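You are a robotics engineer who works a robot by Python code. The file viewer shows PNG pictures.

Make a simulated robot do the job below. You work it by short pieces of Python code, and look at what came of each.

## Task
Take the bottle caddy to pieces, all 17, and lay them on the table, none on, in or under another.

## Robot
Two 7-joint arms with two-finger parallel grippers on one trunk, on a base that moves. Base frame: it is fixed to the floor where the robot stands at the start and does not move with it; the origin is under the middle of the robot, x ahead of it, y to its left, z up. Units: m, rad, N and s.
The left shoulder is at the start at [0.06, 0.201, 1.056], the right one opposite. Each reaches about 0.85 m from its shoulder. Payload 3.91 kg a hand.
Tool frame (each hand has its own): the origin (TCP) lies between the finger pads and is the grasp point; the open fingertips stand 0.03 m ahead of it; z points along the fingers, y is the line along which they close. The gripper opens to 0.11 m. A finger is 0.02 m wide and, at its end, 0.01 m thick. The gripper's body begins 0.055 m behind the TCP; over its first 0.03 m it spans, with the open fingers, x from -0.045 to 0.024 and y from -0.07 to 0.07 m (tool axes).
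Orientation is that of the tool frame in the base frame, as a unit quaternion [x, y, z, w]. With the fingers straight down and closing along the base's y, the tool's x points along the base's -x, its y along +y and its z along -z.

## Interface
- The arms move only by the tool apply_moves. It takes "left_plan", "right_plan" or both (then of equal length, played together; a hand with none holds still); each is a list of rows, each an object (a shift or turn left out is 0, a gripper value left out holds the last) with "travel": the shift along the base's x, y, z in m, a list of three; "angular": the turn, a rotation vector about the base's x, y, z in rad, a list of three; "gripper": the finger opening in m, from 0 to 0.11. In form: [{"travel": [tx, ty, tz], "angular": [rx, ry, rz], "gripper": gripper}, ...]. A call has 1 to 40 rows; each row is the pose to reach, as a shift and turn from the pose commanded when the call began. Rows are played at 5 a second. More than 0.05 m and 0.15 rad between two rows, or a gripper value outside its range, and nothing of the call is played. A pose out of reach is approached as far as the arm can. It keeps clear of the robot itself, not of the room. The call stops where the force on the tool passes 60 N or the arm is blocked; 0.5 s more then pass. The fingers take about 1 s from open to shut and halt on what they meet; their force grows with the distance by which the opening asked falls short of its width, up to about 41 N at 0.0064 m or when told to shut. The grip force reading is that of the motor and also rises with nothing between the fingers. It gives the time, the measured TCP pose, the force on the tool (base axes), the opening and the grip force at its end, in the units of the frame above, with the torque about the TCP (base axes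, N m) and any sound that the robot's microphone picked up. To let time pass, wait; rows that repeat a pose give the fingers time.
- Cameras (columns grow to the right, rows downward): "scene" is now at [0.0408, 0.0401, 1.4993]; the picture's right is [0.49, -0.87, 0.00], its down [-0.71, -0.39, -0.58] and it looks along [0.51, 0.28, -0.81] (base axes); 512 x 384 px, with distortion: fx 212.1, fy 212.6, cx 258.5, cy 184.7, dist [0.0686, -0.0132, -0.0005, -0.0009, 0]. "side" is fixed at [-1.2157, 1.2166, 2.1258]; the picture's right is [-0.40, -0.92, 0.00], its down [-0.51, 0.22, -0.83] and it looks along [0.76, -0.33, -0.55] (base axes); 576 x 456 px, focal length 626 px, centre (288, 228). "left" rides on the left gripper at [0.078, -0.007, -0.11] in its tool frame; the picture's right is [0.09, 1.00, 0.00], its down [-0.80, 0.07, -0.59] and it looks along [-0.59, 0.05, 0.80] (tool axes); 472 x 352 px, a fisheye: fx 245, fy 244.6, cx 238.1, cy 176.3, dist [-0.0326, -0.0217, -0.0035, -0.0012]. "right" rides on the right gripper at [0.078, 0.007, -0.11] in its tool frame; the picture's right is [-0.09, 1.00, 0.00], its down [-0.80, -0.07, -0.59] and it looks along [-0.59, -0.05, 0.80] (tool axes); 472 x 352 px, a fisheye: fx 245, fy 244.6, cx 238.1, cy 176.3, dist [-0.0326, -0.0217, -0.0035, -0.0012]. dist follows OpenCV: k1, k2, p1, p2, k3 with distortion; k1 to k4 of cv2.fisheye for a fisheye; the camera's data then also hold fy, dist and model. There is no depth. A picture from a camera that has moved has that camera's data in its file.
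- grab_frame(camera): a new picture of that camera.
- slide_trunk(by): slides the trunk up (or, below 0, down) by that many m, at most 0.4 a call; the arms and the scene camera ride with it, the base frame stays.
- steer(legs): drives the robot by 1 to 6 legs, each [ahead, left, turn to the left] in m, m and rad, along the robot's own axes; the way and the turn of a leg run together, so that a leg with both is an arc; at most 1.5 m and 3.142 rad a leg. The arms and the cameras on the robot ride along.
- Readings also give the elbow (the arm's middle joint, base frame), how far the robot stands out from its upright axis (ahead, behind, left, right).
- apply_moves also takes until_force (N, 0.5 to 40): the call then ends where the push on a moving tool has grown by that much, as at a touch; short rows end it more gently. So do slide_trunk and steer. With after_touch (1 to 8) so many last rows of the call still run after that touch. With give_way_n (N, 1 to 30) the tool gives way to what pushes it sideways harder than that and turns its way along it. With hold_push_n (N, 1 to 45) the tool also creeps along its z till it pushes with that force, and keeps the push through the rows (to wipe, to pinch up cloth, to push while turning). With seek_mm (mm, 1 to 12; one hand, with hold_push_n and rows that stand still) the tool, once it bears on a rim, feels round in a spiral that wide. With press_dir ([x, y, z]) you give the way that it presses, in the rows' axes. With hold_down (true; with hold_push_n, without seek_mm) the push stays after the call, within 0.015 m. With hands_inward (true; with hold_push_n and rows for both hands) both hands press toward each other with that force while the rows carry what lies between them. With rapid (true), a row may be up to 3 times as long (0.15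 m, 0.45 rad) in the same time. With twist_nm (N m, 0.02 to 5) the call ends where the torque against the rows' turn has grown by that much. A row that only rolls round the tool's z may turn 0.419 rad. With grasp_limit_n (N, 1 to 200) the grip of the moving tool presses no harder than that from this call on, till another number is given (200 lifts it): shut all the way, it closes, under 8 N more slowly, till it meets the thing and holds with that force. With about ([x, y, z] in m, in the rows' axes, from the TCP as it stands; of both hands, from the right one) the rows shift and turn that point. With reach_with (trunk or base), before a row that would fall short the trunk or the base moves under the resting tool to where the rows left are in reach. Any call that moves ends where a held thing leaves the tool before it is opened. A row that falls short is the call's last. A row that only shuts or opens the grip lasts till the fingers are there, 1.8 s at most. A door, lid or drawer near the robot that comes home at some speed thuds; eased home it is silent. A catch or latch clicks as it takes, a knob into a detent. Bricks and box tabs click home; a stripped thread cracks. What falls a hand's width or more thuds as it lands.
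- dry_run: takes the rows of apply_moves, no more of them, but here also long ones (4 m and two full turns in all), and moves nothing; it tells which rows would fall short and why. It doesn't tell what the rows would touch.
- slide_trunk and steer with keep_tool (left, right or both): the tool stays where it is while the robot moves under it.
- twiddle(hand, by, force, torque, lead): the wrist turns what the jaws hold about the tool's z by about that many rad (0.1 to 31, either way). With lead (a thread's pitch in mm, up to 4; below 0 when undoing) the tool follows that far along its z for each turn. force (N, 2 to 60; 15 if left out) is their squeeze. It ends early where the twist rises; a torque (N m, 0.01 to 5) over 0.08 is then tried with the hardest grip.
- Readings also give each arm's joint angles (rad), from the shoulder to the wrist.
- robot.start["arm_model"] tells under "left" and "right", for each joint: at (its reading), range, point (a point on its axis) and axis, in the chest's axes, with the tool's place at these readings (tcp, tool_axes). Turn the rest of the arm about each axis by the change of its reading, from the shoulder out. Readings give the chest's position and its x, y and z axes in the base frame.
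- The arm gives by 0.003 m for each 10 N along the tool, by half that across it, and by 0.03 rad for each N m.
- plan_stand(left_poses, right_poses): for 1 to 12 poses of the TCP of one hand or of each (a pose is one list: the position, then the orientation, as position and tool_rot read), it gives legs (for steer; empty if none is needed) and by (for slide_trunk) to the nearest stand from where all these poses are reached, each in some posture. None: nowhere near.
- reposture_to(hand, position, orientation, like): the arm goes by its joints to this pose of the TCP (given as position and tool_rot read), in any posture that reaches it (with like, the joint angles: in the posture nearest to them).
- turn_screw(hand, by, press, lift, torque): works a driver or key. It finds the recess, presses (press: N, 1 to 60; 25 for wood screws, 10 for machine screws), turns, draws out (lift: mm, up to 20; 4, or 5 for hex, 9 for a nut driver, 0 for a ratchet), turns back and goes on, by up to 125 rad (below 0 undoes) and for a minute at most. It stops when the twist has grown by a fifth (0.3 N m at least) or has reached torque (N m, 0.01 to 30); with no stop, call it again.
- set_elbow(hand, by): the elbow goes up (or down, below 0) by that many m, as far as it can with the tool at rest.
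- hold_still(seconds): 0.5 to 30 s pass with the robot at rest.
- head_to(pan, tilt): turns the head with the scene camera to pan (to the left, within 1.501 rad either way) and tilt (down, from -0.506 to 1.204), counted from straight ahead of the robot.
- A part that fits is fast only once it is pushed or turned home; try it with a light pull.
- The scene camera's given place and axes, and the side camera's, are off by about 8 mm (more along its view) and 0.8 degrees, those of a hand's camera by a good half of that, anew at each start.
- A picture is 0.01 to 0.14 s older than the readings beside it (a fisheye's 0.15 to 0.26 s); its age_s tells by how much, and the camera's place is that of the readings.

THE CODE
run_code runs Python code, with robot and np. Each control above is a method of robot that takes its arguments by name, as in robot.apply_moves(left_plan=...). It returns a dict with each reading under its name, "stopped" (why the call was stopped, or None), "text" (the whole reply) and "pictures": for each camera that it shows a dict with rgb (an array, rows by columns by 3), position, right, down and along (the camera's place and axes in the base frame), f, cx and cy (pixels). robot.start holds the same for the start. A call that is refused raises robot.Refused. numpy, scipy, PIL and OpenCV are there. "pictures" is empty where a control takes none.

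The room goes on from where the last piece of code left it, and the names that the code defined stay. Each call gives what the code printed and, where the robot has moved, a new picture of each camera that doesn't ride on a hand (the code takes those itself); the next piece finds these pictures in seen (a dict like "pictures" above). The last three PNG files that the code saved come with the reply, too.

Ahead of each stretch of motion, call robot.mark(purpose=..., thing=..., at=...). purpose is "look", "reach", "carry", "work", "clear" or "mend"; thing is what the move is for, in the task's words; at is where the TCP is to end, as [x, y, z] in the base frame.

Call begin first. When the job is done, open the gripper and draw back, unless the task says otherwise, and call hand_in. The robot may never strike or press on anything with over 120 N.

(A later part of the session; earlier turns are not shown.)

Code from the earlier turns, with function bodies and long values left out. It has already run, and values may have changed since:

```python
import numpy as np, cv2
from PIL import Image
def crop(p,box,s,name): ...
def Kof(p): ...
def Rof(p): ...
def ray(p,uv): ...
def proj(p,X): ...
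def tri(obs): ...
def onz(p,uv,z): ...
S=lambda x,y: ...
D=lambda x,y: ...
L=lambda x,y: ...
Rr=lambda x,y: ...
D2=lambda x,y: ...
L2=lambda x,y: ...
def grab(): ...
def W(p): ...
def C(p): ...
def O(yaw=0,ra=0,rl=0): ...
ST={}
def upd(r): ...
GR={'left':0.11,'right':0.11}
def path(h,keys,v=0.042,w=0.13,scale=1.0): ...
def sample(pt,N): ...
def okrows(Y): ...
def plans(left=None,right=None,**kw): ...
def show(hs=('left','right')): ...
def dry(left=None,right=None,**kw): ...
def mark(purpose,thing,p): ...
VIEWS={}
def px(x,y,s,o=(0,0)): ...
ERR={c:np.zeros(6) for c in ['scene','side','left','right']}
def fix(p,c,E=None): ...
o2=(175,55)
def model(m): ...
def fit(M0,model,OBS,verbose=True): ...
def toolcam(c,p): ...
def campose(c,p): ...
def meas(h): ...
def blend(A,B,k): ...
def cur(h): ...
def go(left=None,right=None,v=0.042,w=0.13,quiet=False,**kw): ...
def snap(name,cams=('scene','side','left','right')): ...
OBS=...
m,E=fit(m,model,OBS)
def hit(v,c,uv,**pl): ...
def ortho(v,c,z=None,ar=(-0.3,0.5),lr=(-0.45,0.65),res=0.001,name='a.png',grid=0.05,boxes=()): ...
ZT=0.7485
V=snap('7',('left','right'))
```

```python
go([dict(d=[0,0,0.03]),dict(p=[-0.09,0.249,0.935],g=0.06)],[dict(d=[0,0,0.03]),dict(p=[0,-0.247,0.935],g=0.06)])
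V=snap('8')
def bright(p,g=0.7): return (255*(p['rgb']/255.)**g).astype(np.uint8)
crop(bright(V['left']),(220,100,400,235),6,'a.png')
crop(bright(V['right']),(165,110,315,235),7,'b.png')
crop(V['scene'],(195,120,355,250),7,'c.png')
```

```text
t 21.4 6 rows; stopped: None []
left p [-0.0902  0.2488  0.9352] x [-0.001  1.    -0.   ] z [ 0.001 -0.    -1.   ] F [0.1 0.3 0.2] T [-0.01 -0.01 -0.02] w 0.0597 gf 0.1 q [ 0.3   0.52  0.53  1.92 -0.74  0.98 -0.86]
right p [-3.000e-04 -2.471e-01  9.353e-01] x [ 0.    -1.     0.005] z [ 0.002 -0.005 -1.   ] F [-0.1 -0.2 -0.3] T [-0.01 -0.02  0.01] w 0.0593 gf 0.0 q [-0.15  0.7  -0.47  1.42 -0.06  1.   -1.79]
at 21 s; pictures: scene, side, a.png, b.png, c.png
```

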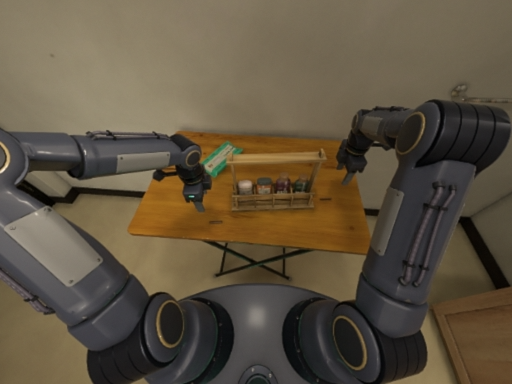

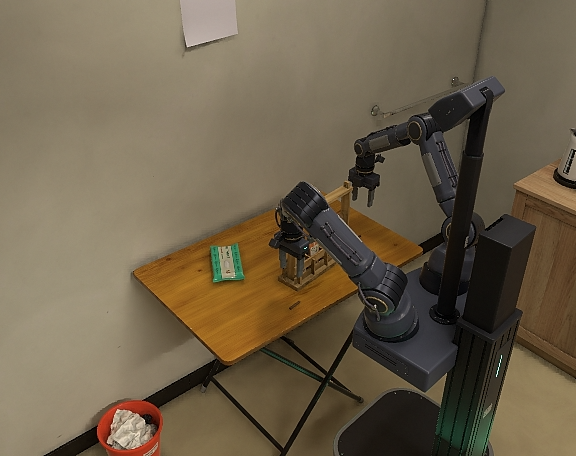

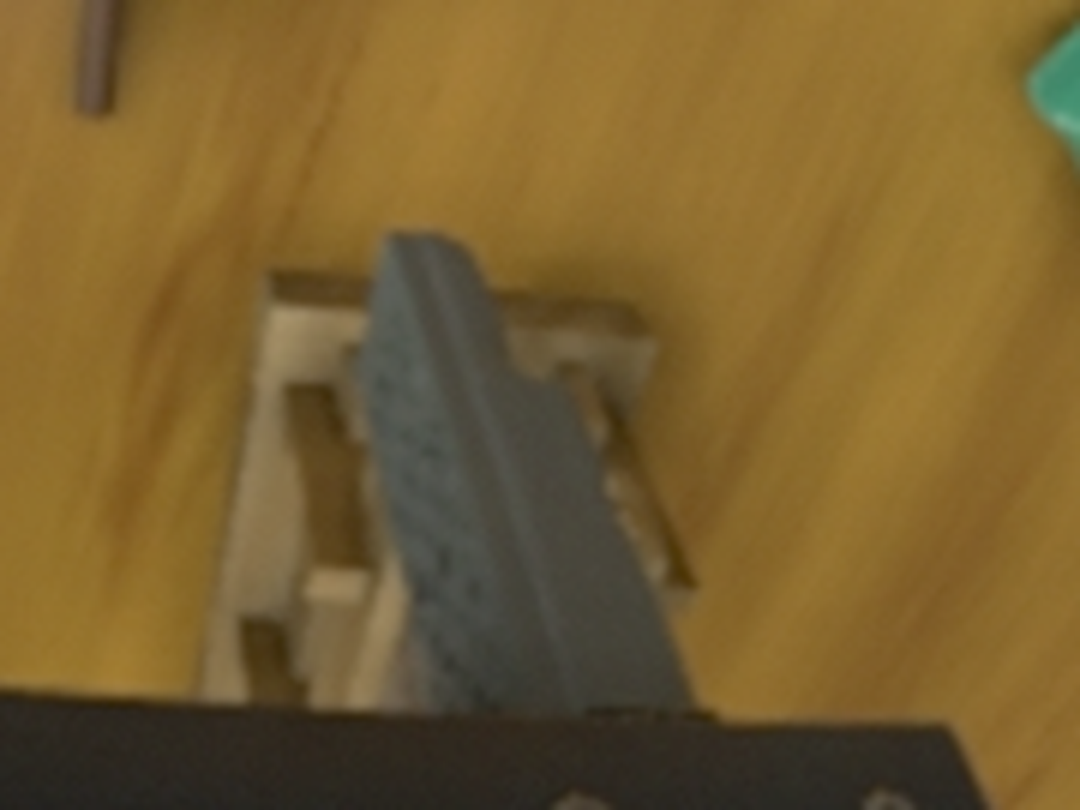

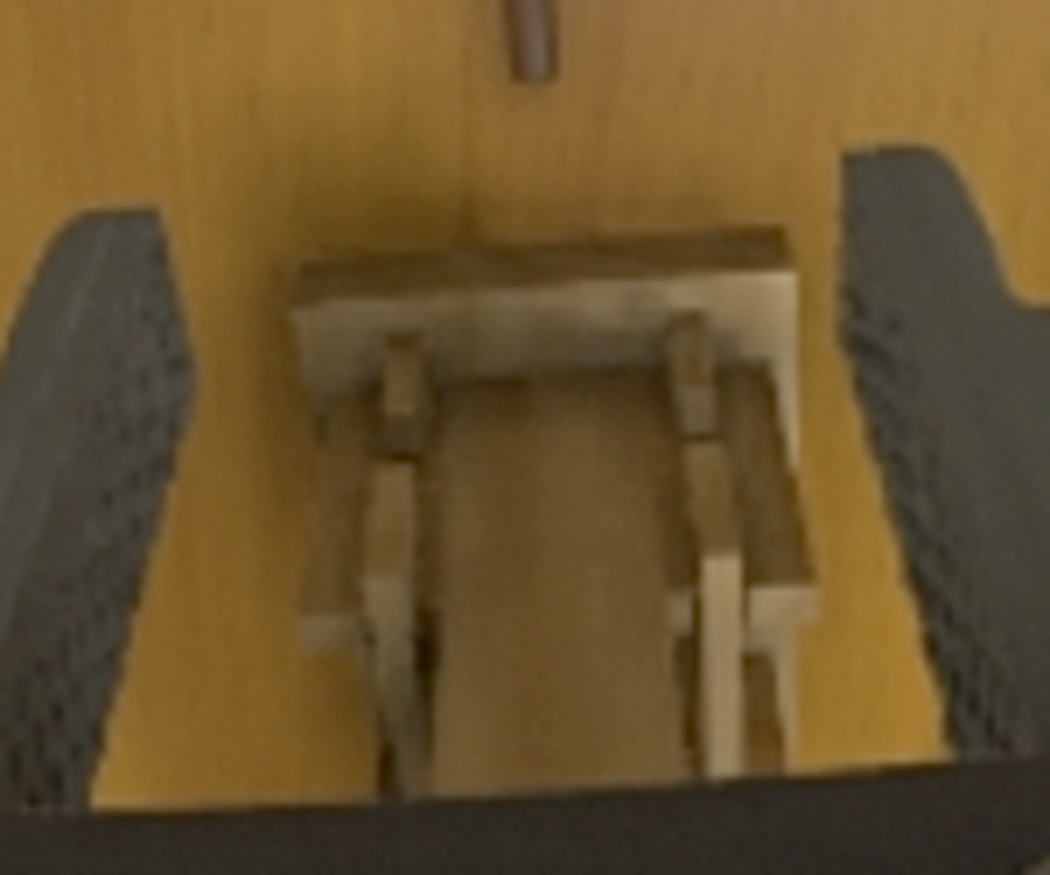

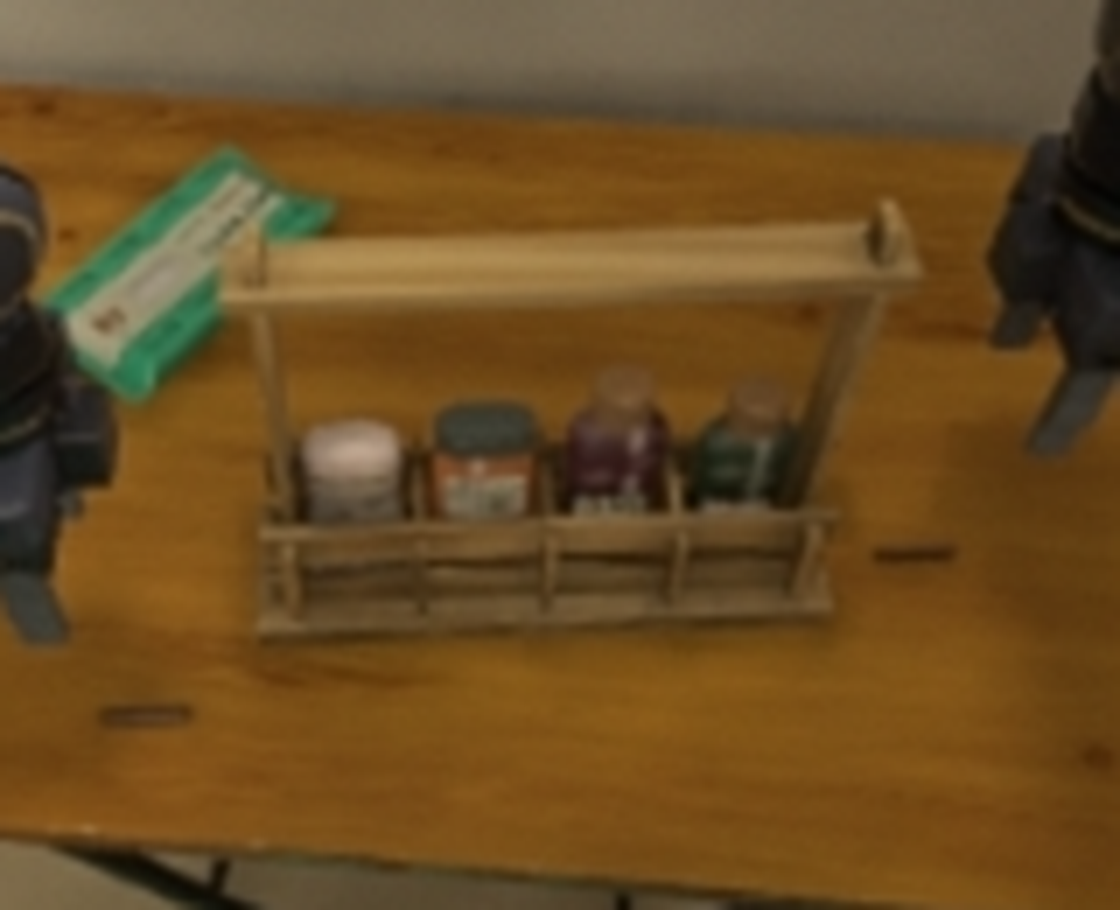

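```python
o8=(165,110)
OBS+=[('8','right','bNR',px(795,272,7,o8)),('8','right','bFR',px(294,310,7,o8)),('8','left','bNL',px(270,303,6,(220,100))),('8','left','bFL',px(657,340,6,(220,100))),('6','right','K1',px(1056,193,2.5)),('6','right','K2',px(130,514,2.5))]
m,E=fit(m,model,OBS); ERR.update(E)
def H(v,c,x,y,s,o,**k): return hit(v,c,px(x,y,s,o),**k)
print('base bottom',H('8','right',785,230,7,o8,l=-0.167),H('8','right',303,266,7,o8,l=-0.167))
print('post bottom',H('8','right',770,364,7,o8,z=m['zb']),H('8','right',550,374,7,o8,z=m['zb']),H('8','right',325,402,7,o8,z=m['zb']))
print('low slat bottom',H('8','right',686,313,7,o8,z=m['zb']),H('8','right',403,335,7,o8,z=m['zb']))
for q in[(700,388),(402,418),(700,437),(400,458)]: print('low',q,H('8','right',*q,7,o8,l=-0.158),H('8','right',*q,7,o8,l=-0.148))
for q in[(703,440),(395,462),(702,555),(740,553),(365,578),(413,578)]: print('up',q,H('8','right',*q,7,o8,l=-0.166))
for q in[(815,585),(750,588),(303,620),(668,595),(675,778),(432,790),(440,600)]: print('post',q,H('8','right',*q,7,o8,l=-0.148))
def T(*obs):
    X,e=tri([(fix(VIEWS[v][c],c),px(x,y,s,o)) for v,c,x,y,s,o in obs]); return C(X).round(4),e
oA=(150,110);oD=(250,160);oL=(160,70);oR=(130,110);z0=(0,0)
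print('slat top L',T(('2','left',425,205,8,o2),('0','left',850,181,5,oL),('0','right',1066,220,2.5,z0),('1','right',985,235,7,oR)))
print('slat top R',T(('8','right',721,554,7,o8),('0','left',108,398,5,oL),('1','left',278,237,7,(0,120)),('2','right',568,207,8,o2)))
print('purple',T(('0','left',402,480,5,oL),('0','right',974,349,2.5,z0),('1','right',358,525,7,oR),('1','left',365,432,7,(0,120)),('0','side',533,425,7,oD)))
print('green',T(('0','left',218,510,5,oL),('0','right',899,367,2.5,z0),('1','left',270,392,7,(0,120)),('0','side',622,390,7,oD)))
print('orange',T(('0','left',592,388,5,oL),('0','right',1017,303,2.5,z0),('1','right',592,450,7,oR),('1','left',543,392,7,(0,120)),('0','side',440,528,7,oD)))
print('white',T(('0','left',765,322,5,oL),('0','right',1058,268,2.5,z0),('1','right',825,400,7,oR),('0','side',355,606,7,oD)))
print('handle bottom',H('1','right',710,220,20,(245,185),a=-0.018))
```

```text
{'a': (0.0004, 0.0006), 'l': (0.0006, 0.0005), 'yaw': (0.001, 0.0018), 'zt': (0.7472, 0.001), 'bw': (0.047, 0.0004), 'bl': (0.1662, 0.0005), 'zb': (0.7655, 0.0012), 'hw': (0.0177, 0.0003), 'hl': (0.1615, 0.0006), 'zh': (1.0149, 0.0014), 'ha': (-0.0008, 0.0006), 'hlo': (-0.0006, 0.0006), 'zp': (1.0171, 0.0013), 'pLo': (0.1672, 0.0009), 'pLi': (0.1193, 0.0009), 'pRo': (-0.1702, 0.001), 'pRi': (-0.1221, 0.0013), 'pLa': (0.001, 0.0006), 'pRa': (0.0021, 0.0009), 'K1a': (-0.1347, 0.0008), 'K1l': (-0.2989, 0.0008), 'K2a': (0.1989, 0.0011), 'K2l': (-0.2039, 0.001), 'K3a': (0.2949, 0.0016), 'K3l': (0.3161, 0.0014), 'Q1a': (0.1966, 0.0018), 'Q1l': (0.3381, 0.0012), 'Q1z': (0.7585, 0.0026), 'Q2a': (0.1286, 0.0015), 'Q2l': (0.2503, 0.0012), 'Q2z': (0.7605, 0.0025), 'fx': (0.0104, 0.0008)}
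{'scene': array([ 0.0009,  0.006 , -0.0187,  0.0084, -0.005 , -0.0006]), 'side': array([-0.0011, -0.    ,  0.0009, -0.0026,  0.005 ,  0.002 ]), 'left': array([ 0.0022, -0.0028, -0.0015,  0.009 ,  0.0049,  0.0056]), 'right': array([ 0.0013, -0.0029,  0.0062, -0.0027,  0.005 ,  0.0005])}
rms 0.5819056542687099 [(('2', 'right', 'bNR'), [-0.6, 1.0]), (('2', 'right', 'bFR'), [-0.7, 1.4]), (('2', 'scene', 'hNR'), [0.3, 1.3]), (('2', 'scene', 'hNL'), [-0.9, 1.2]), (('2', 'left', 'pLo'), [0.3, -1.2]), (('1', 'right', 'pLo'), [-1.1, -0.6]), (('2', 'right', 'pRo'), [-2.8, -2.6]), (('2', 'right', 'pRi'), [-2.0, -1.2]), (('3', 'right', 'pRi'), [0.9, 1.1]), (('8', 'right', 'bNR'), [1.6, -0.5]), (('right', 0.011), [-1.7, 0.8])]
base bottom [-0.0442 -0.167   0.7526] [ 0.0483 -0.167   0.7527]
post bottom [-0.0395 -0.1452  0.7655] [ 0.0025 -0.1463  0.7655] [ 0.0462 -0.1437  0.7655]
low slat bottom [-0.0238 -0.1578  0.7655] [ 0.0292 -0.1574  0.7655]
low (700, 388) [-0.0243 -0.158   0.7913] [-0.0252 -0.148   0.7763]
low (402, 418) [ 0.0276 -0.158   0.7941] [ 0.0298 -0.148   0.7793]
low (700, 437) [-0.0231 -0.158   0.806 ] [-0.024  -0.148   0.7919]
low (400, 458) [ 0.0272 -0.158   0.8061] [ 0.0293 -0.148   0.792 ]
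up (703, 440) [-0.0228 -0.166   0.8182]
up (395, 462) [ 0.0262 -0.166   0.8184]
up (702, 555) [-0.0204 -0.166   0.8468]
up (740, 553) [-0.0259 -0.166   0.8469]
up (365, 578) [ 0.0288 -0.166   0.847 ]
up (413, 578) [ 0.0216 -0.166   0.8477]
post (815, 585) [-0.0389 -0.148   0.8342]
post (750, 588) [-0.0286 -0.148   0.8338]
post (303, 620) [ 0.0424 -0.148   0.8346]
post (668, 595) [-0.0156 -0.148   0.8341]
post (675, 778) [-0.0142 -0.148   0.8737]
post (432, 790) [ 0.0199 -0.148   0.8732]
post (440, 600) [ 0.0205 -0.148   0.8317]
slat top L (array([-0.0266,  0.1607,  0.8345]), [[-0.4, -1.0], [0.6, 0.1], [0.2, 0.8], [-1.1, -0.5]])
slat top R (array([-0.0251, -0.1574,  0.8327]), [[0.8, -2.2], [0.8, 0.2], [-0.7, -0.3], [-0.9, 1.4]])
purple (array([-3.000e-04, -3.520e-02,  9.211e-01]), [[0.2, 1.2], [0.4, 0.6], [-0.1, -0.5], [-0.4, -0.2], [0.1, 0.7]])
green (array([-0.0033, -0.1059,  0.908 ]), [[0.2, -0.0], [0.7, 1.7], [-0.7, 0.1], [0.3, 1.2]])
orange (array([2.000e-04, 3.620e-02, 8.926e-01]), [[-0.2, 0.4], [0.8, 1.7], [0.5, -1.1], [-1.0, -0.1], [0.0, 0.9]])
white (array([-0.0048,  0.1052,  0.8835]), [[-0.2, -0.8], [1.7, 2.8], [-1.2, -1.6], [0.1, 0.8]])
handle bottom [-0.018   0.1622  1.0069]
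at 21 s; pictures: none, as the robot has not moved
```

```python
mark('reach','handle of the bottle caddy',[0.001,0,1.0385])
go(right=[dict(p=[0.001,-0.24,1.05]),dict(p=[0.001,-0.15,1.095]),dict(p=[0.001,-0.012,1.075]),dict(p=[0.001,0,1.0385],R=O(90),n=2)])
V=snap('9',('right','scene'))
crop(bright(V['right']),(0,0,472,352),2.5,'a.png')
crop(V['scene'],(195,100,355,230),7,'c.png')
```

```text
t 25.2 14 rows; stopped: None []
right p [ 1.200e-03 -4.000e-04  1.038e+00] x [ 0. -1. -0.] z [ 0.001  0.    -1.   ] F [0.9 0.3 0.2] T [-0.01  0.    0.02] w 0.0593 gf 0.0 q [-0.63  0.74 -0.4   1.28 -0.07  1.27 -1.28]
at 25 s; pictures: scene, side, a.png, c.png
```

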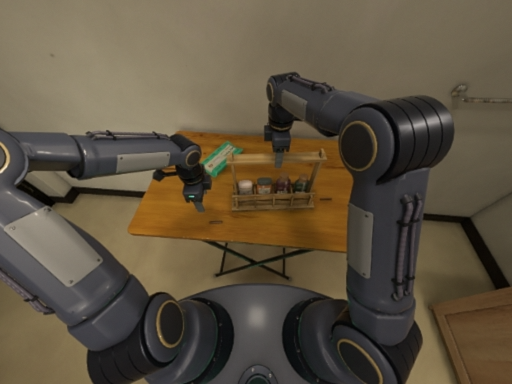

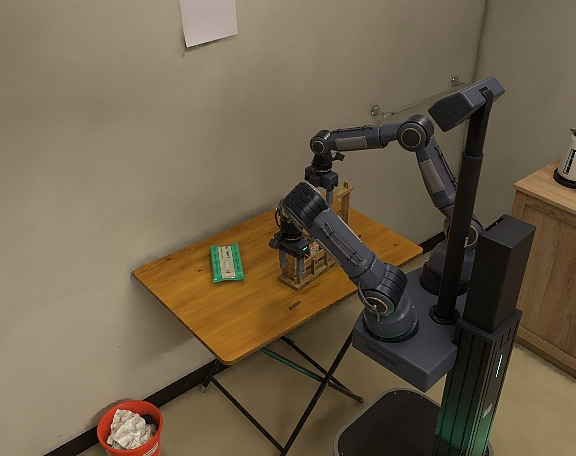

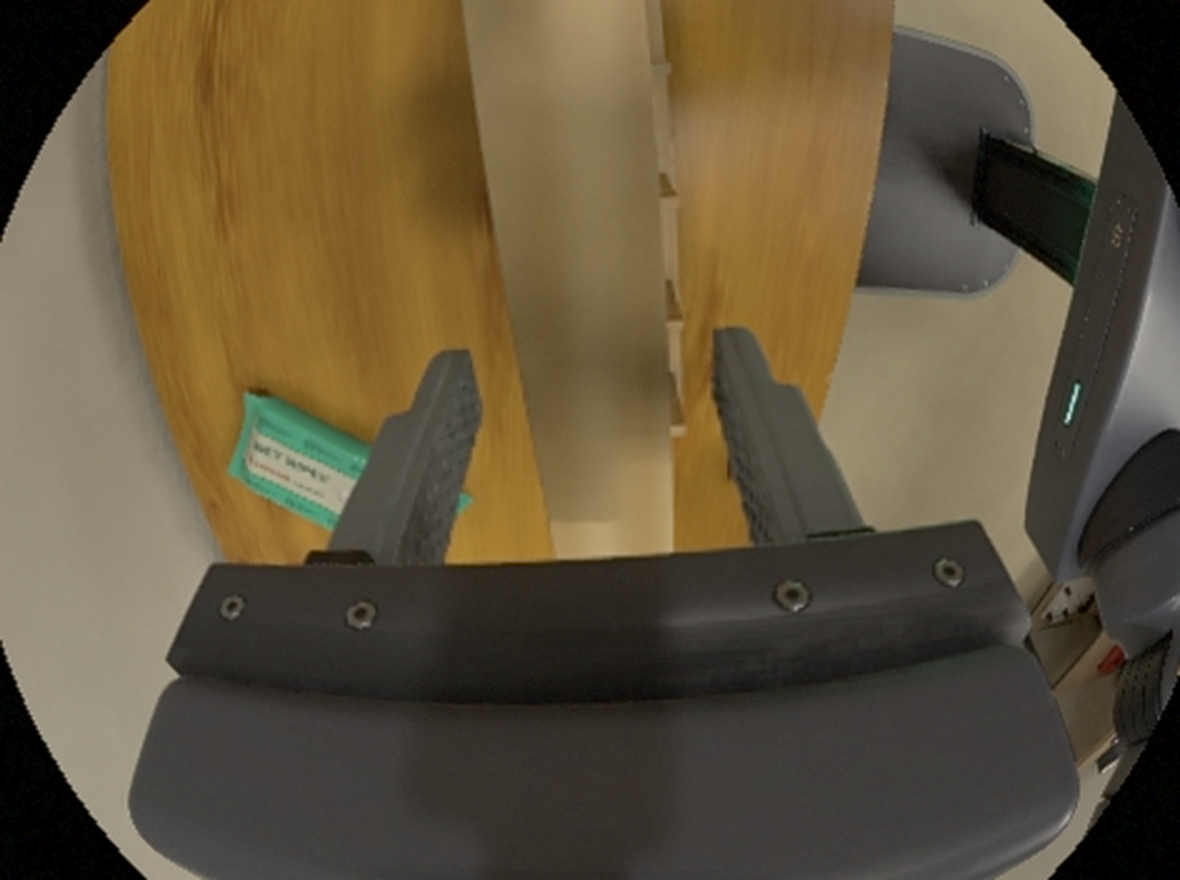

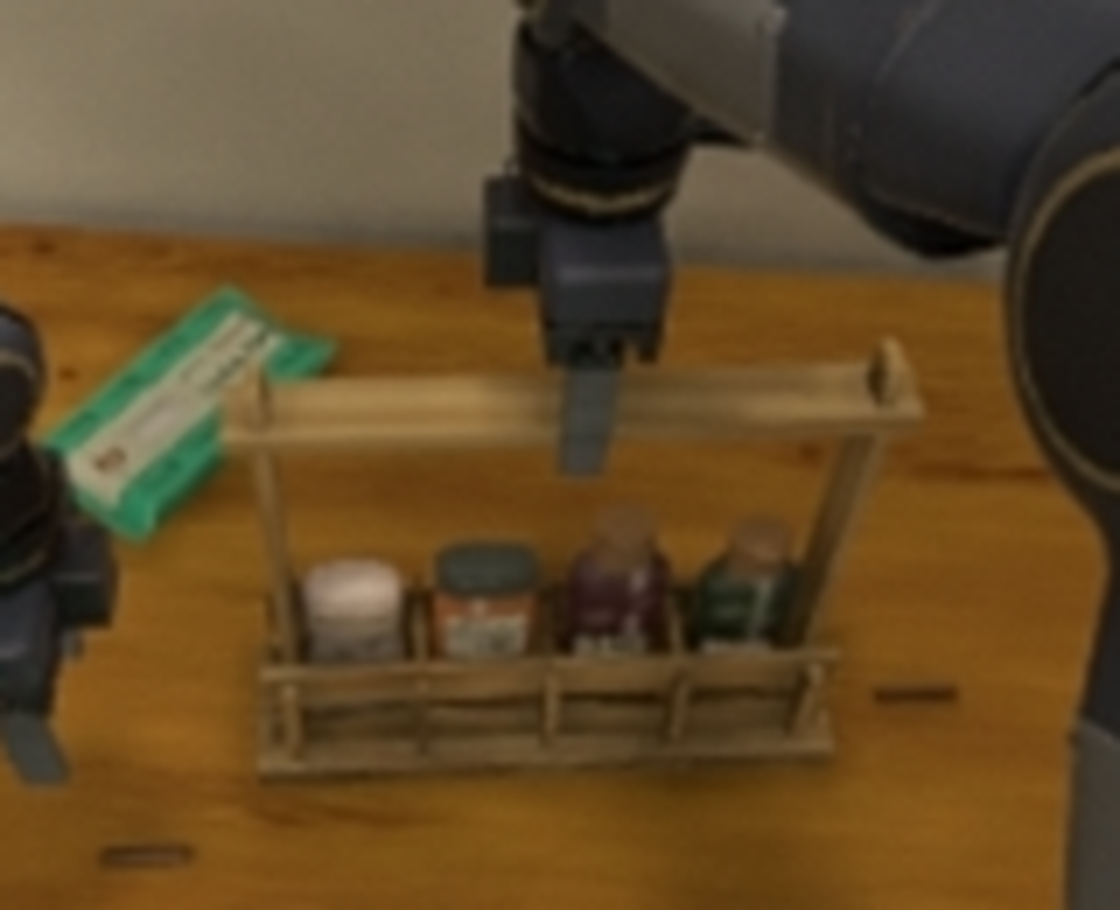

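```python
for q in[(463,5),(510,330),(553,550),(646,5),(666,330),(673,545)]: print(q,H('9','right',*q,2.5,z0,z=1.0165))
mark('work','handle of the bottle caddy',[0.001,0,1.078])
go(right=[dict(g=0.0,n=1)],grasp_limit_n=25)
if 0.03<ST['right_grip_width']<0.04:
    go(right=[dict(d=[0,0,0.04],n=5)],until_force=5)
V=snap('10',('right','scene','side'))
crop(V['scene'],(195,100,355,230),7,'c.png')
```

```text
(463, 5) [ 0.0183 -0.0935  1.0165]
(510, 330) [ 0.0187 -0.0189  1.0165]
(553, 550) [0.0184 0.0528 1.0165]
(646, 5) [-0.0169 -0.0888  1.0165]
(666, 330) [-0.0165 -0.0157  1.0165]
(673, 545) [-0.0171  0.0538  1.0165]
t 26.5 1 rows; stopped: None []
right p [ 1.4000e-03 -1.0000e-03  1.0378e+00] x [ 0.    -1.     0.001] z [-0.002 -0.001 -1.   ] F [-0.1 -0.2 -0.9] T [-0.01  0.01 -0.04] w 0.0355 gf 21.8 q [-0.62  0.75 -0.4   1.27 -0.07  1.28 -1.28]
t 28.6 5 rows; stopped: None []
right p [ 1.4000e-03 -5.0000e-04  1.0778e+00] x [ 0.001 -1.     0.002] z [-0.003 -0.002 -1.   ] F [-0.4 -0.  -0.7] T [ 0.01 -0.    0.01] w 0.0352 gf 21.8 q [-0.64  0.72 -0.39  1.18 -0.08  1.39 -1.27]
at 29 s; pictures: scene, side, c.png
```

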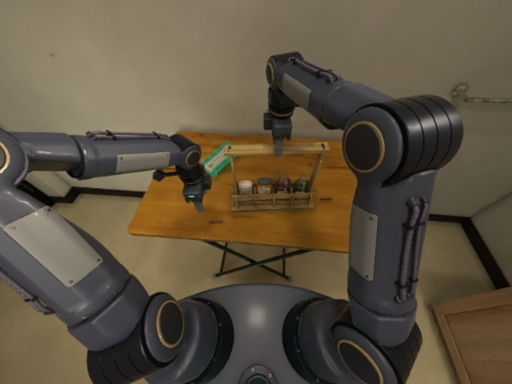

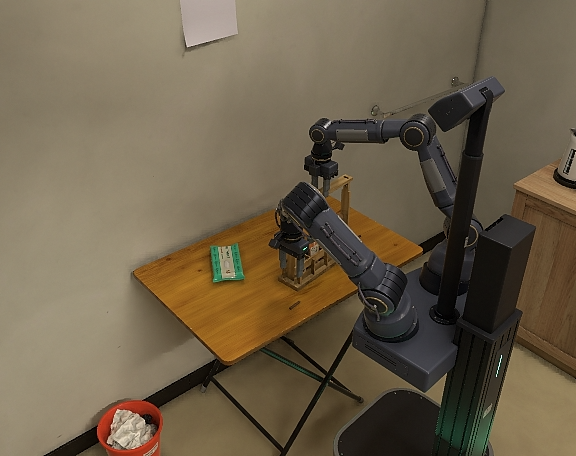

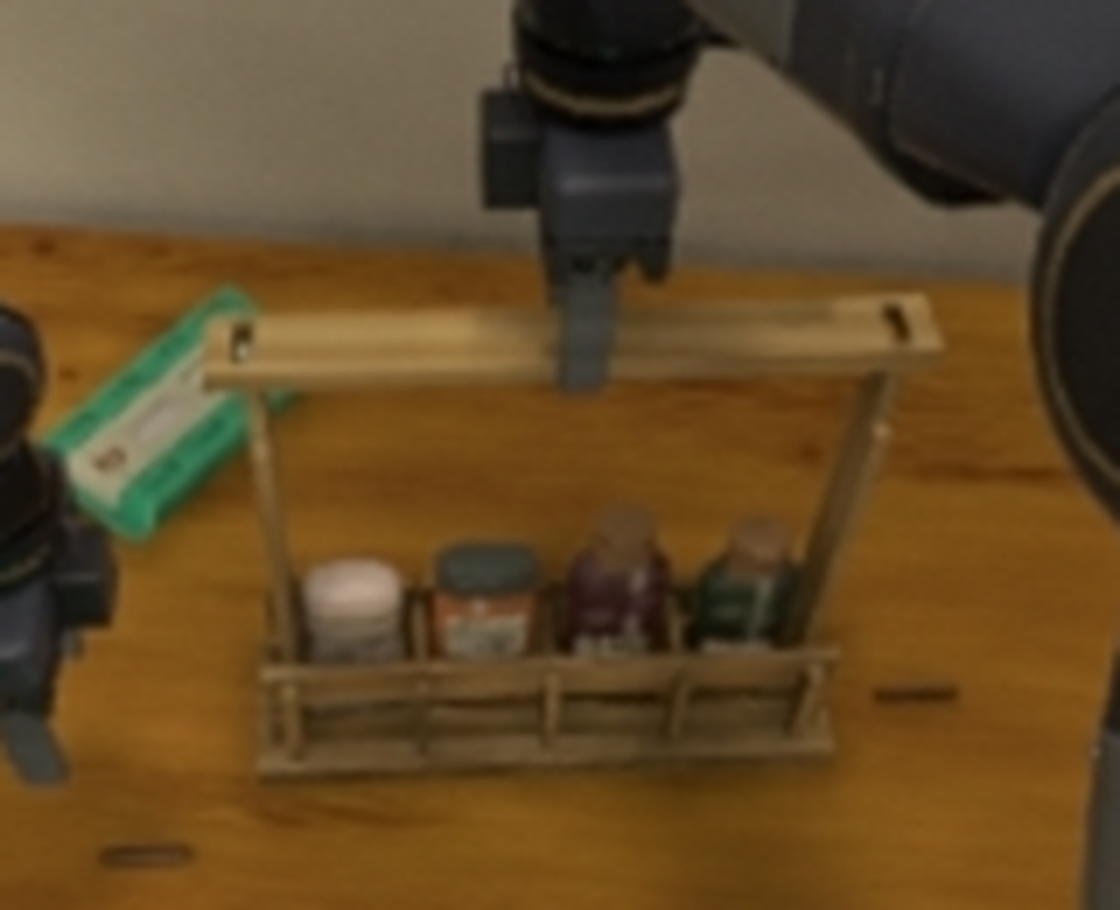

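```python
mark('carry','handle of the bottle caddy',[-0.132,-0.03,0.78])
go(right=[dict(p=[-0.07,-0.01,1.072]),dict(p=[-0.128,-0.028,0.99]),dict(p=[-0.132,-0.03,0.789],R=O(85))])
go(right=[dict(p=[-0.132,-0.03,0.773],n=3)],until_force=2.5)
V=snap('11')
crop(bright(V['right']),(0,0,472,352),2.5,'a.png')
crop(V['side'],(230,160,400,310),6,'c.png')
```

```text
t 31.7 13 rows; stopped: None []
right p [-0.1314 -0.0299  0.7886] x [-0.086 -0.996  0.   ] z [ 0.    -0.001 -1.   ] F [-0.8 -1.2 -2.1] T [ 0.01 -0.01 -0.02] w 0.0352 gf 22.2 q [-0.53  0.96 -0.37  1.98 -0.1   0.35 -1.14]
t 32.9 3 rows; stopped: stopped in row 3 (right hand): the force on the tool changed by as much as was asked; the commanded pose now lies on the row's line, as far along as the tool got ["stopped in row 3 (right hand): the force on the tool changed by as much as was asked; the commanded pose now lies on the row's line, as far along as the tool got"]
right p [-0.1307 -0.0296  0.7831] x [-0.085 -0.996  0.004] z [ 0.    -0.004 -1.   ] F [ 0.2  0.6 -0.6] T [ 0.02 -0.01  0.  ] w 0.0352 gf 21.7 q [-0.53  0.97 -0.37  1.98 -0.1   0.33 -1.13]
at 33 s; pictures: scene, side, a.png, c.png
```

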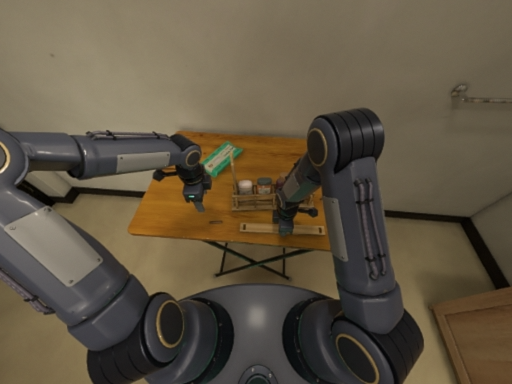

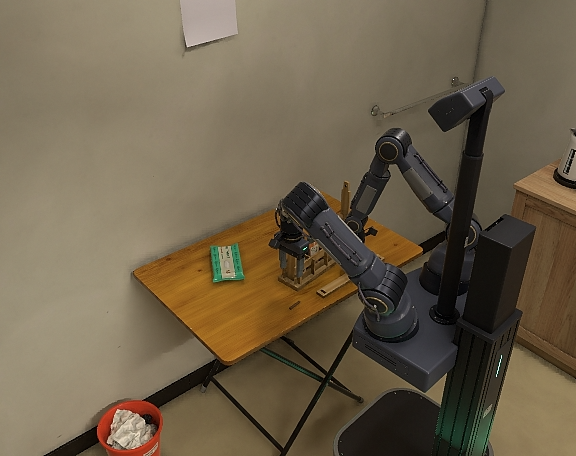

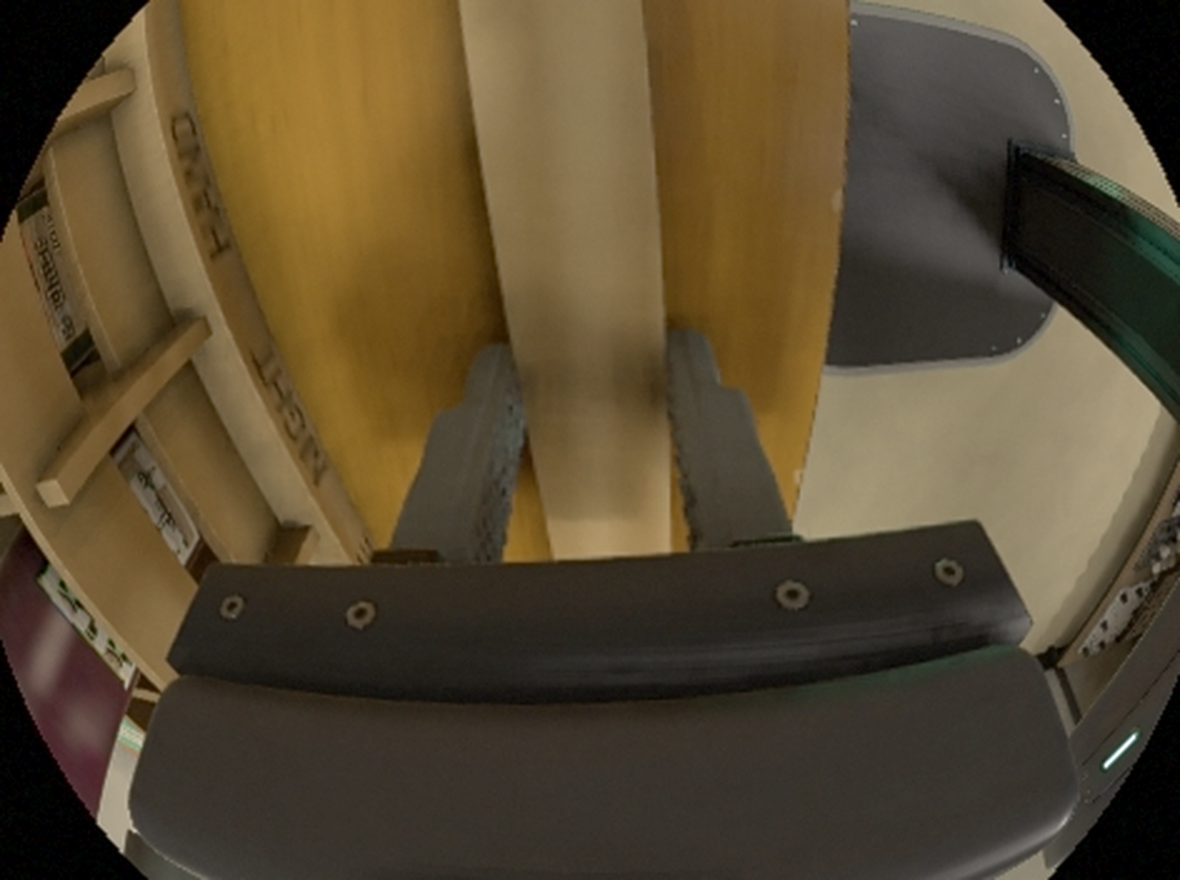

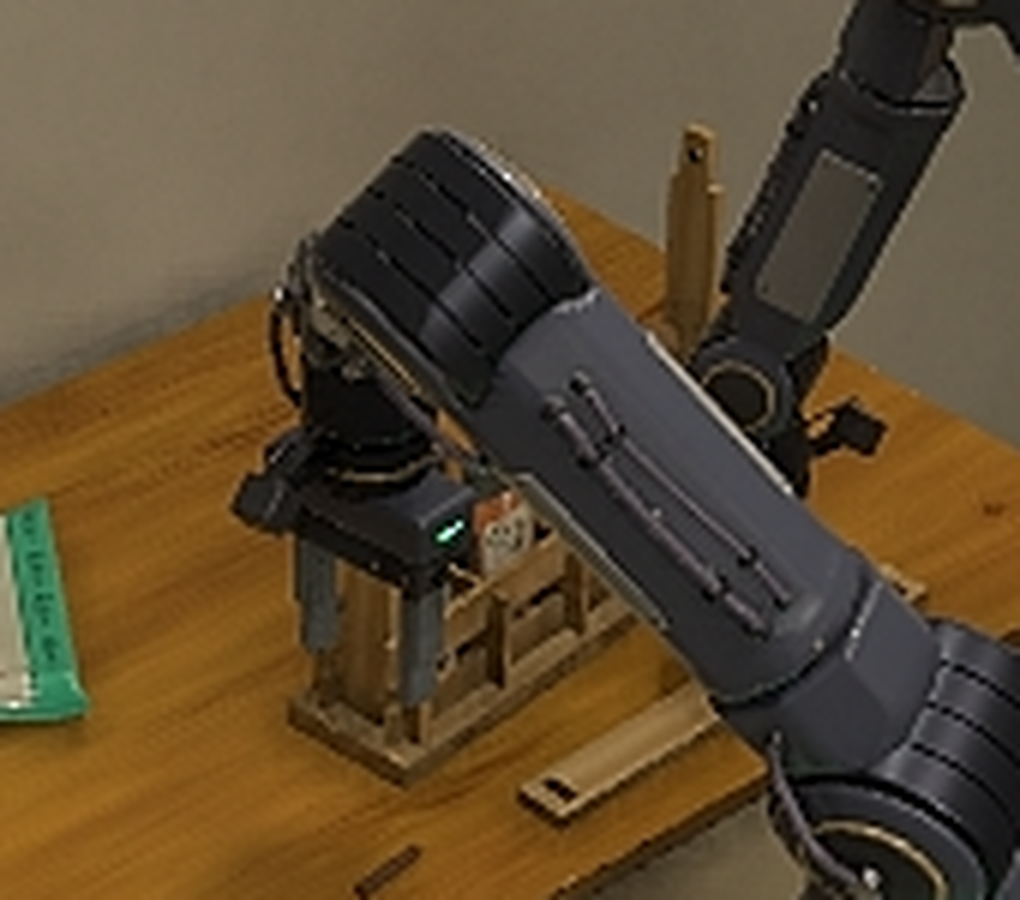

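```python
def tcp(pt,R,depth): return np.array(pt,float)-(0.03-depth)*R.apply([0,0,1])
def back(p,R,d): return np.array(p,float)-d*R.apply([0,0,1])
mark('clear','handle of the bottle caddy',[-0.13,-0.03,0.9])
GR['right']=0.036
go(right=[dict(g=0.06,n=2)],quiet=True)
Rp=O(90,-15); Gp=tcp([0.001,-0.035,0.912],Rp,0.010)
mark('reach','purple bottle',Gp)
go(right=[dict(p=[-0.131,-0.03,0.85]),dict(p=[-0.10,-0.02,0.975]),dict(p=back(Gp,Rp,0.05),R=Rp)])
V=snap('12',('right','scene'))
crop(bright(V['right']),(110,20,370,230),4.5,'a.png')
crop(V['scene'],(195,120,355,250),7,'c.png')
```

```text
t 34.0 2 rows; stopped: None []
t 36.5 10 rows; stopped: None []
right p [ 0.001  -0.0161  0.9797] x [-0.    -0.967  0.256] z [-0.    -0.256 -0.967] F [-0.1 -0.7 -0.5] T [-0.02  0.02 -0.01] w 0.0603 gf 0.0 q [-0.68  0.87 -0.44  1.33 -0.25  1.21 -1.15]
at 36 s; pictures: scene, side, a.png, c.png
```

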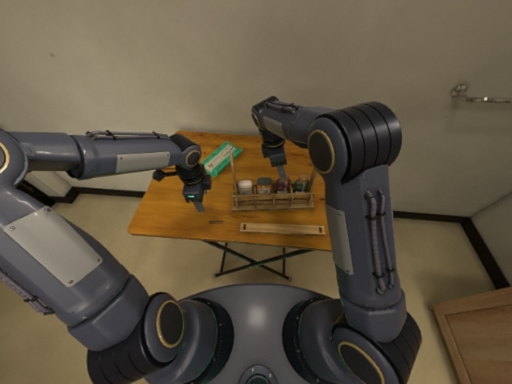

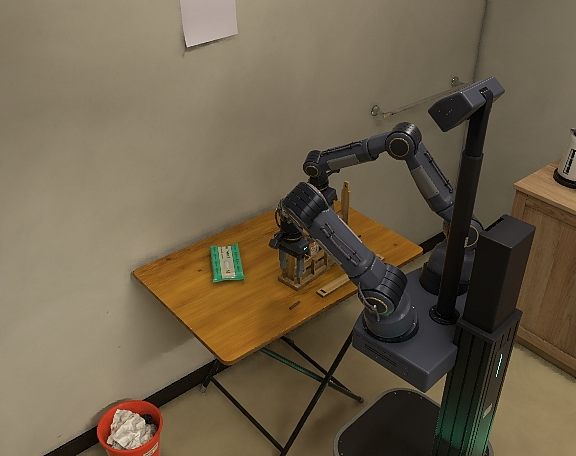

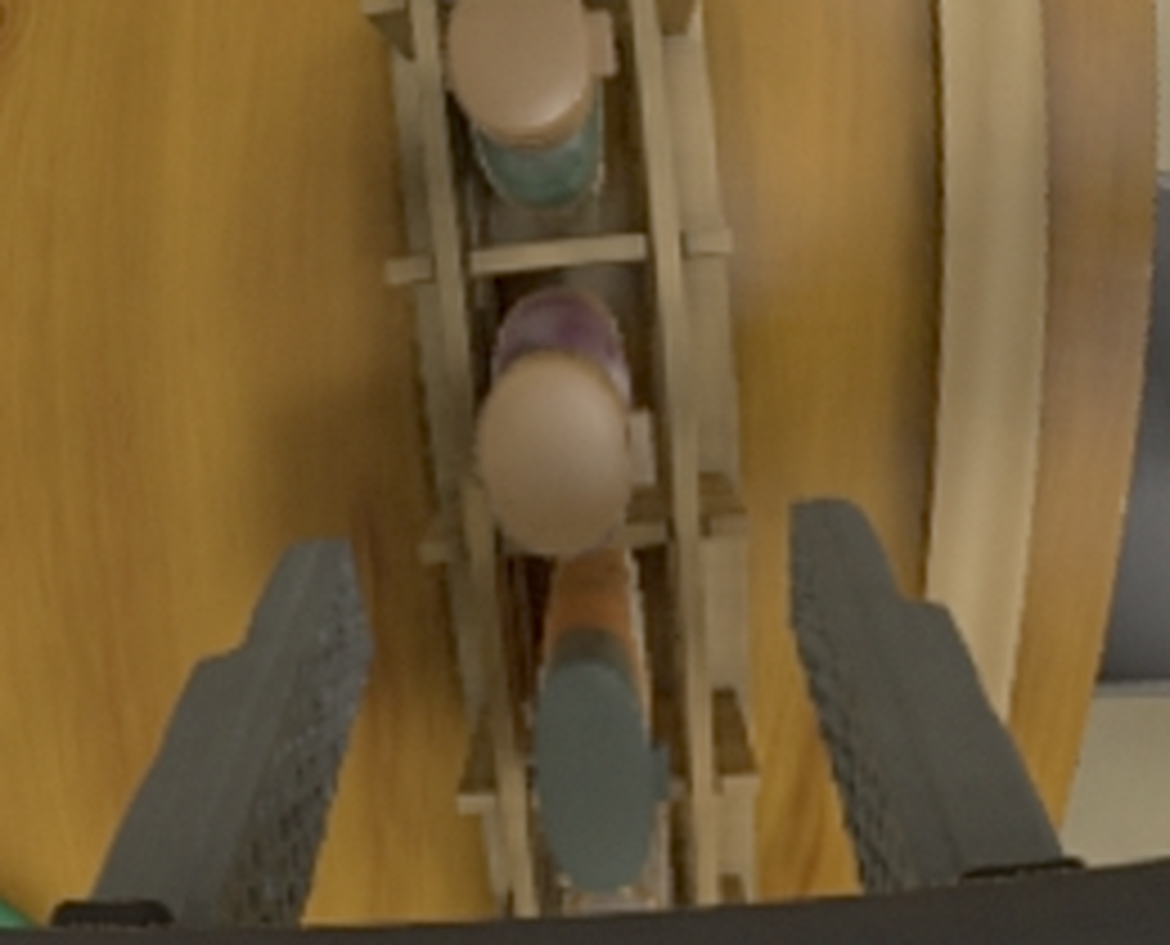

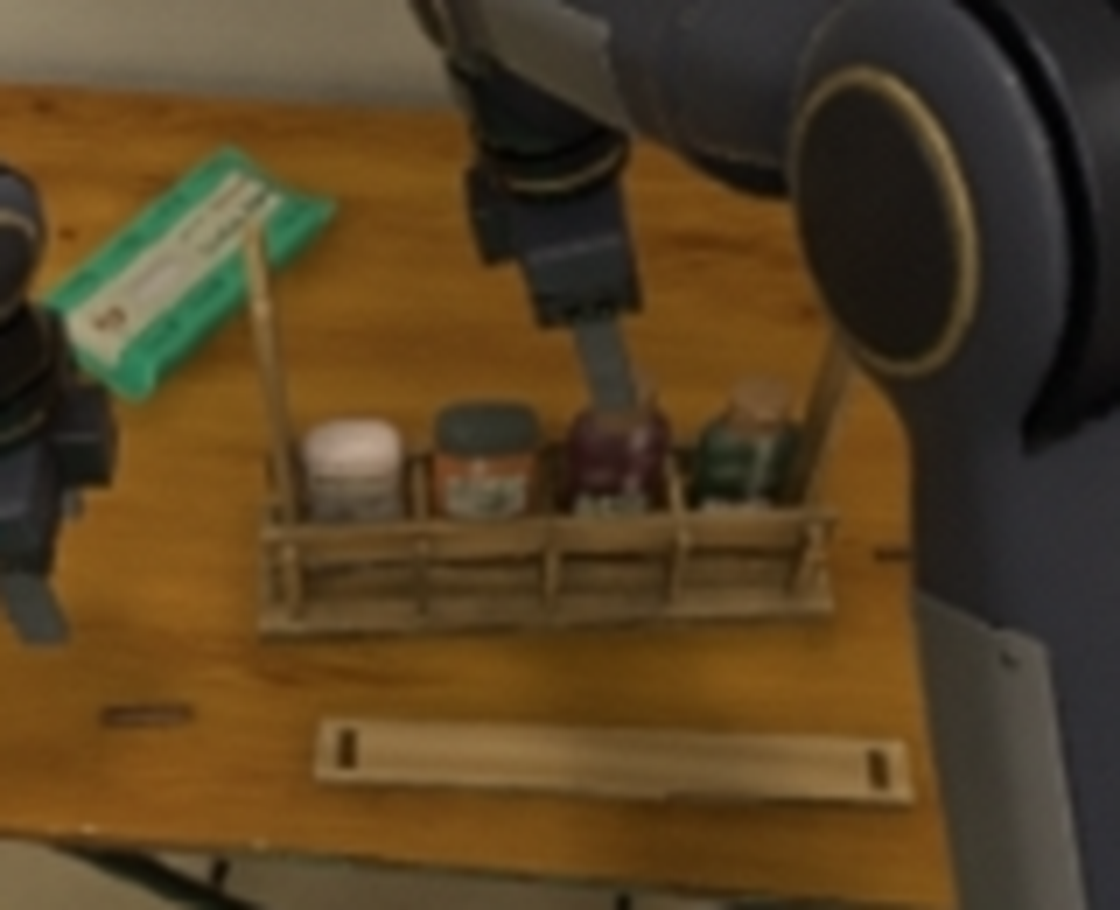

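```python
o12=(110,20)
h=lambda x,y,**k:H('12','right',x,y,4.5,o12,**k)
print('purple',T(('12','right',555,457,4.5,o12),('0','left',402,480,5,oL),('1','right',358,525,7,oR),('1','left',365,432,7,(0,120)),('0','side',533,425,7,oD)))
print('green',T(('12','right',520,45,4.5,o12),('0','left',218,510,5,oL),('1','left',270,392,7,(0,120)),('0','side',622,390,7,oD)))
print('orange',T(('12','right',594,775,4.5,o12),('0','left',592,388,5,oL),('1','right',592,450,7,oR),('1','left',543,392,7,(0,120)),('0','side',440,528,7,oD)))
print('cap',[h(*q,z=0.92) for q in[(478,460),(630,450),(652,447),(550,355),(560,556)]])
print('body',[h(*q,z=0.88) for q in[(495,370),(628,370),(558,290)]])
print('orange',[h(*q,z=0.893) for q in[(538,775),(652,770),(668,770),(590,660),(600,890)]])
print('div R',[h(*q,z=0.829) for q in[(388,262),(390,285),(432,267),(470,264),(645,247),(683,241),(731,229),(732,252)]])
print('div M',[h(*q,z=0.829) for q in[(420,543),(422,563),(746,515),(747,535)]])
print('div L',[h(*q,z=0.829) for q in[(458,797),(459,810),(758,776),(758,793)]])
print('slat far',[h(*q,z=0.835) for q in[(408,10),(433,10),(468,500),(493,500),(513,900),(535,900)]])
print('slat near',[h(*q,z=0.835) for q in[(630,10),(656,10),(672,500),(698,500),(695,890),(717,890)]])
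print('div side',[H('11','right',*q,2.5,z0,l=-0.0745) for q in[(207,318),(38,485)]],[H('11','right',*q,2.5,z0,a=-0.0425) for q in[(207,318),(212,335),(55,480),(70,502)]])
print('slats side',[H('11','right',*q,2.5,z0,a=-0.0295) for q in[(140,250),(88,300),(40,300),(100,570),(150,490),(160,420)]])
```

```text
purple (array([ 0.0023, -0.0367,  0.9192]), [[2.7, 0.2], [-0.1, 1.9], [-0.3, -0.1], [-0.1, 0.1], [-0.2, 0.7]])
green (array([ 0.0023, -0.1107,  0.9039]), [[2.9, 0.3], [-0.6, 1.7], [-0.2, 0.8], [-0.1, 1.1]])
orange (array([0.0029, 0.035 , 0.8911]), [[1.4, 0.7], [-0.6, 1.4], [0.2, -0.4], [-0.7, 0.4], [-0.4, 0.8]])
cap [array([ 0.0169, -0.0378,  0.92  ]), array([-0.0082, -0.0373,  0.92  ]), array([-0.0118, -0.0376,  0.92  ]), array([ 0.0034, -0.0541,  0.92  ]), array([ 0.0049, -0.0203,  0.92  ])]
body [array([ 0.0169, -0.05  ,  0.88  ]), array([-0.0093, -0.0476,  0.88  ]), array([ 0.003 , -0.0649,  0.88  ])]
orange [array([0.0156, 0.0324, 0.893 ]), array([-0.0081,  0.033 ,  0.893 ]), array([-0.0114,  0.0333,  0.893 ]), array([0.0027, 0.008 , 0.893 ]), array([0.005 , 0.0612, 0.893 ])]
div R [array([ 0.0461, -0.077 ,  0.829 ]), array([ 0.0462, -0.0711,  0.829 ]), array([ 0.0353, -0.0743,  0.829 ]), array([ 0.026 , -0.0739,  0.829 ]), array([-0.0164, -0.0742,  0.829 ]), array([-0.0257, -0.0751,  0.829 ]), array([-0.0375, -0.0776,  0.829 ]), array([-0.0373, -0.0717,  0.829 ])]
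div M [array([ 0.0462, -0.0047,  0.829 ]), array([4.63e-02, 6.00e-04, 8.29e-01]), array([-0.0365, -0.0053,  0.829 ]), array([-3.65e-02, -1.00e-04,  8.29e-01])]
div L [array([0.0454, 0.0674, 0.829 ]), array([0.0457, 0.0714, 0.829 ]), array([-0.0372,  0.0672,  0.829 ]), array([-0.0371,  0.0724,  0.829 ])]
slat far [array([ 0.0345, -0.1414,  0.835 ]), array([ 0.0285, -0.1404,  0.835 ]), array([ 0.0317, -0.0157,  0.835 ]), array([ 0.0256, -0.0151,  0.835 ]), array([0.0331, 0.098 , 0.835 ]), array([0.0269, 0.0984, 0.835 ])]
slat near [array([-0.0181, -0.1349,  0.835 ]), array([-0.0242, -0.1345,  0.835 ]), array([-0.0179, -0.0116,  0.835 ]), array([-0.0243, -0.0111,  0.835 ]), array([-0.0182,  0.0984,  0.835 ]), array([-0.0244,  0.099 ,  0.835 ])]
div side [array([-0.0447, -0.0745,  0.7716]), array([-0.0339, -0.0745,  0.8334])] [array([-0.0425, -0.0738,  0.7691]), array([-0.0425, -0.0693,  0.7699]), array([-0.0425, -0.0745,  0.8332]), array([-0.0425, -0.069 ,  0.8328])]
slats side [array([-0.0295, -0.0984,  0.7703]), array([-0.0295, -0.0958,  0.794 ]), array([-0.0295, -0.1036,  0.8086]), array([-0.0295, -0.0488,  0.8299]), array([-0.0295, -0.049 ,  0.8034]), array([-0.0295, -0.0589,  0.7886])]
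at 36 s; pictures: none, as the robot has not moved
```

```python
Rp=O(90,-25); Gp=tcp([0.0035,-0.037,0.872],Rp,0.012)
mark('reach','purple bottle',Gp)
go(right=[dict(p=Gp,R=Rp,n=5)])
go(right=[dict(g=0.0,n=1)],grasp_limit_n=20)
V=snap('13',('right','scene'))
crop(bright(V['right']),(110,20,370,230),4,'a.png')
if 0.018<ST['right_grip_width']<0.032:
    mark('carry','purple bottle',[-0.02,-0.32,Gp[2]-0.018])
    go(right=[dict(d=[0,0,0.09],n=5)])
V=snap('14',('right','scene','side'))
crop(V['scene'],(195,100,355,230),7,'c.png')
crop(V['side'],(260,160,400,300),7,'b.png')
```

```text
t 37.8 5 rows; stopped: None []
right p [ 0.0039 -0.0291  0.8879] x [-0.001 -0.906  0.423] z [ 0.    -0.423 -0.906] F [-0.5 -0.6 -0.5] T [-0.01 -0.01  0.  ] w 0.0603 gf 0.0 q [-0.69  1.1  -0.51  1.35 -0.32  1.07 -1.04]
t 40.0 1 rows; stopped: None []
right p [ 0.0043 -0.0291  0.8877] x [-0.001 -0.906  0.423] z [ 0.    -0.423 -0.906] F [-0.4 -0.1  1.3] T [ 0.02 -0.02 -0.01] w 0.0266 gf 20.0 q [-0.69  1.1  -0.51  1.35 -0.32  1.07 -1.04]
t 41.5 5 rows; stopped: None []
right p [ 0.0036 -0.0294  0.9769] x [-0.002 -0.906  0.423] z [ 0.    -0.423 -0.906] F [-0.3  0.6 -1.4] T [0.03 0.01 0.  ] w 0.0266 gf 20.1 q [-0.75  0.95 -0.53  1.31 -0.32  1.26 -1.11]
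at 41 s; pictures: scene, side, a.png, c.png, b.png
```

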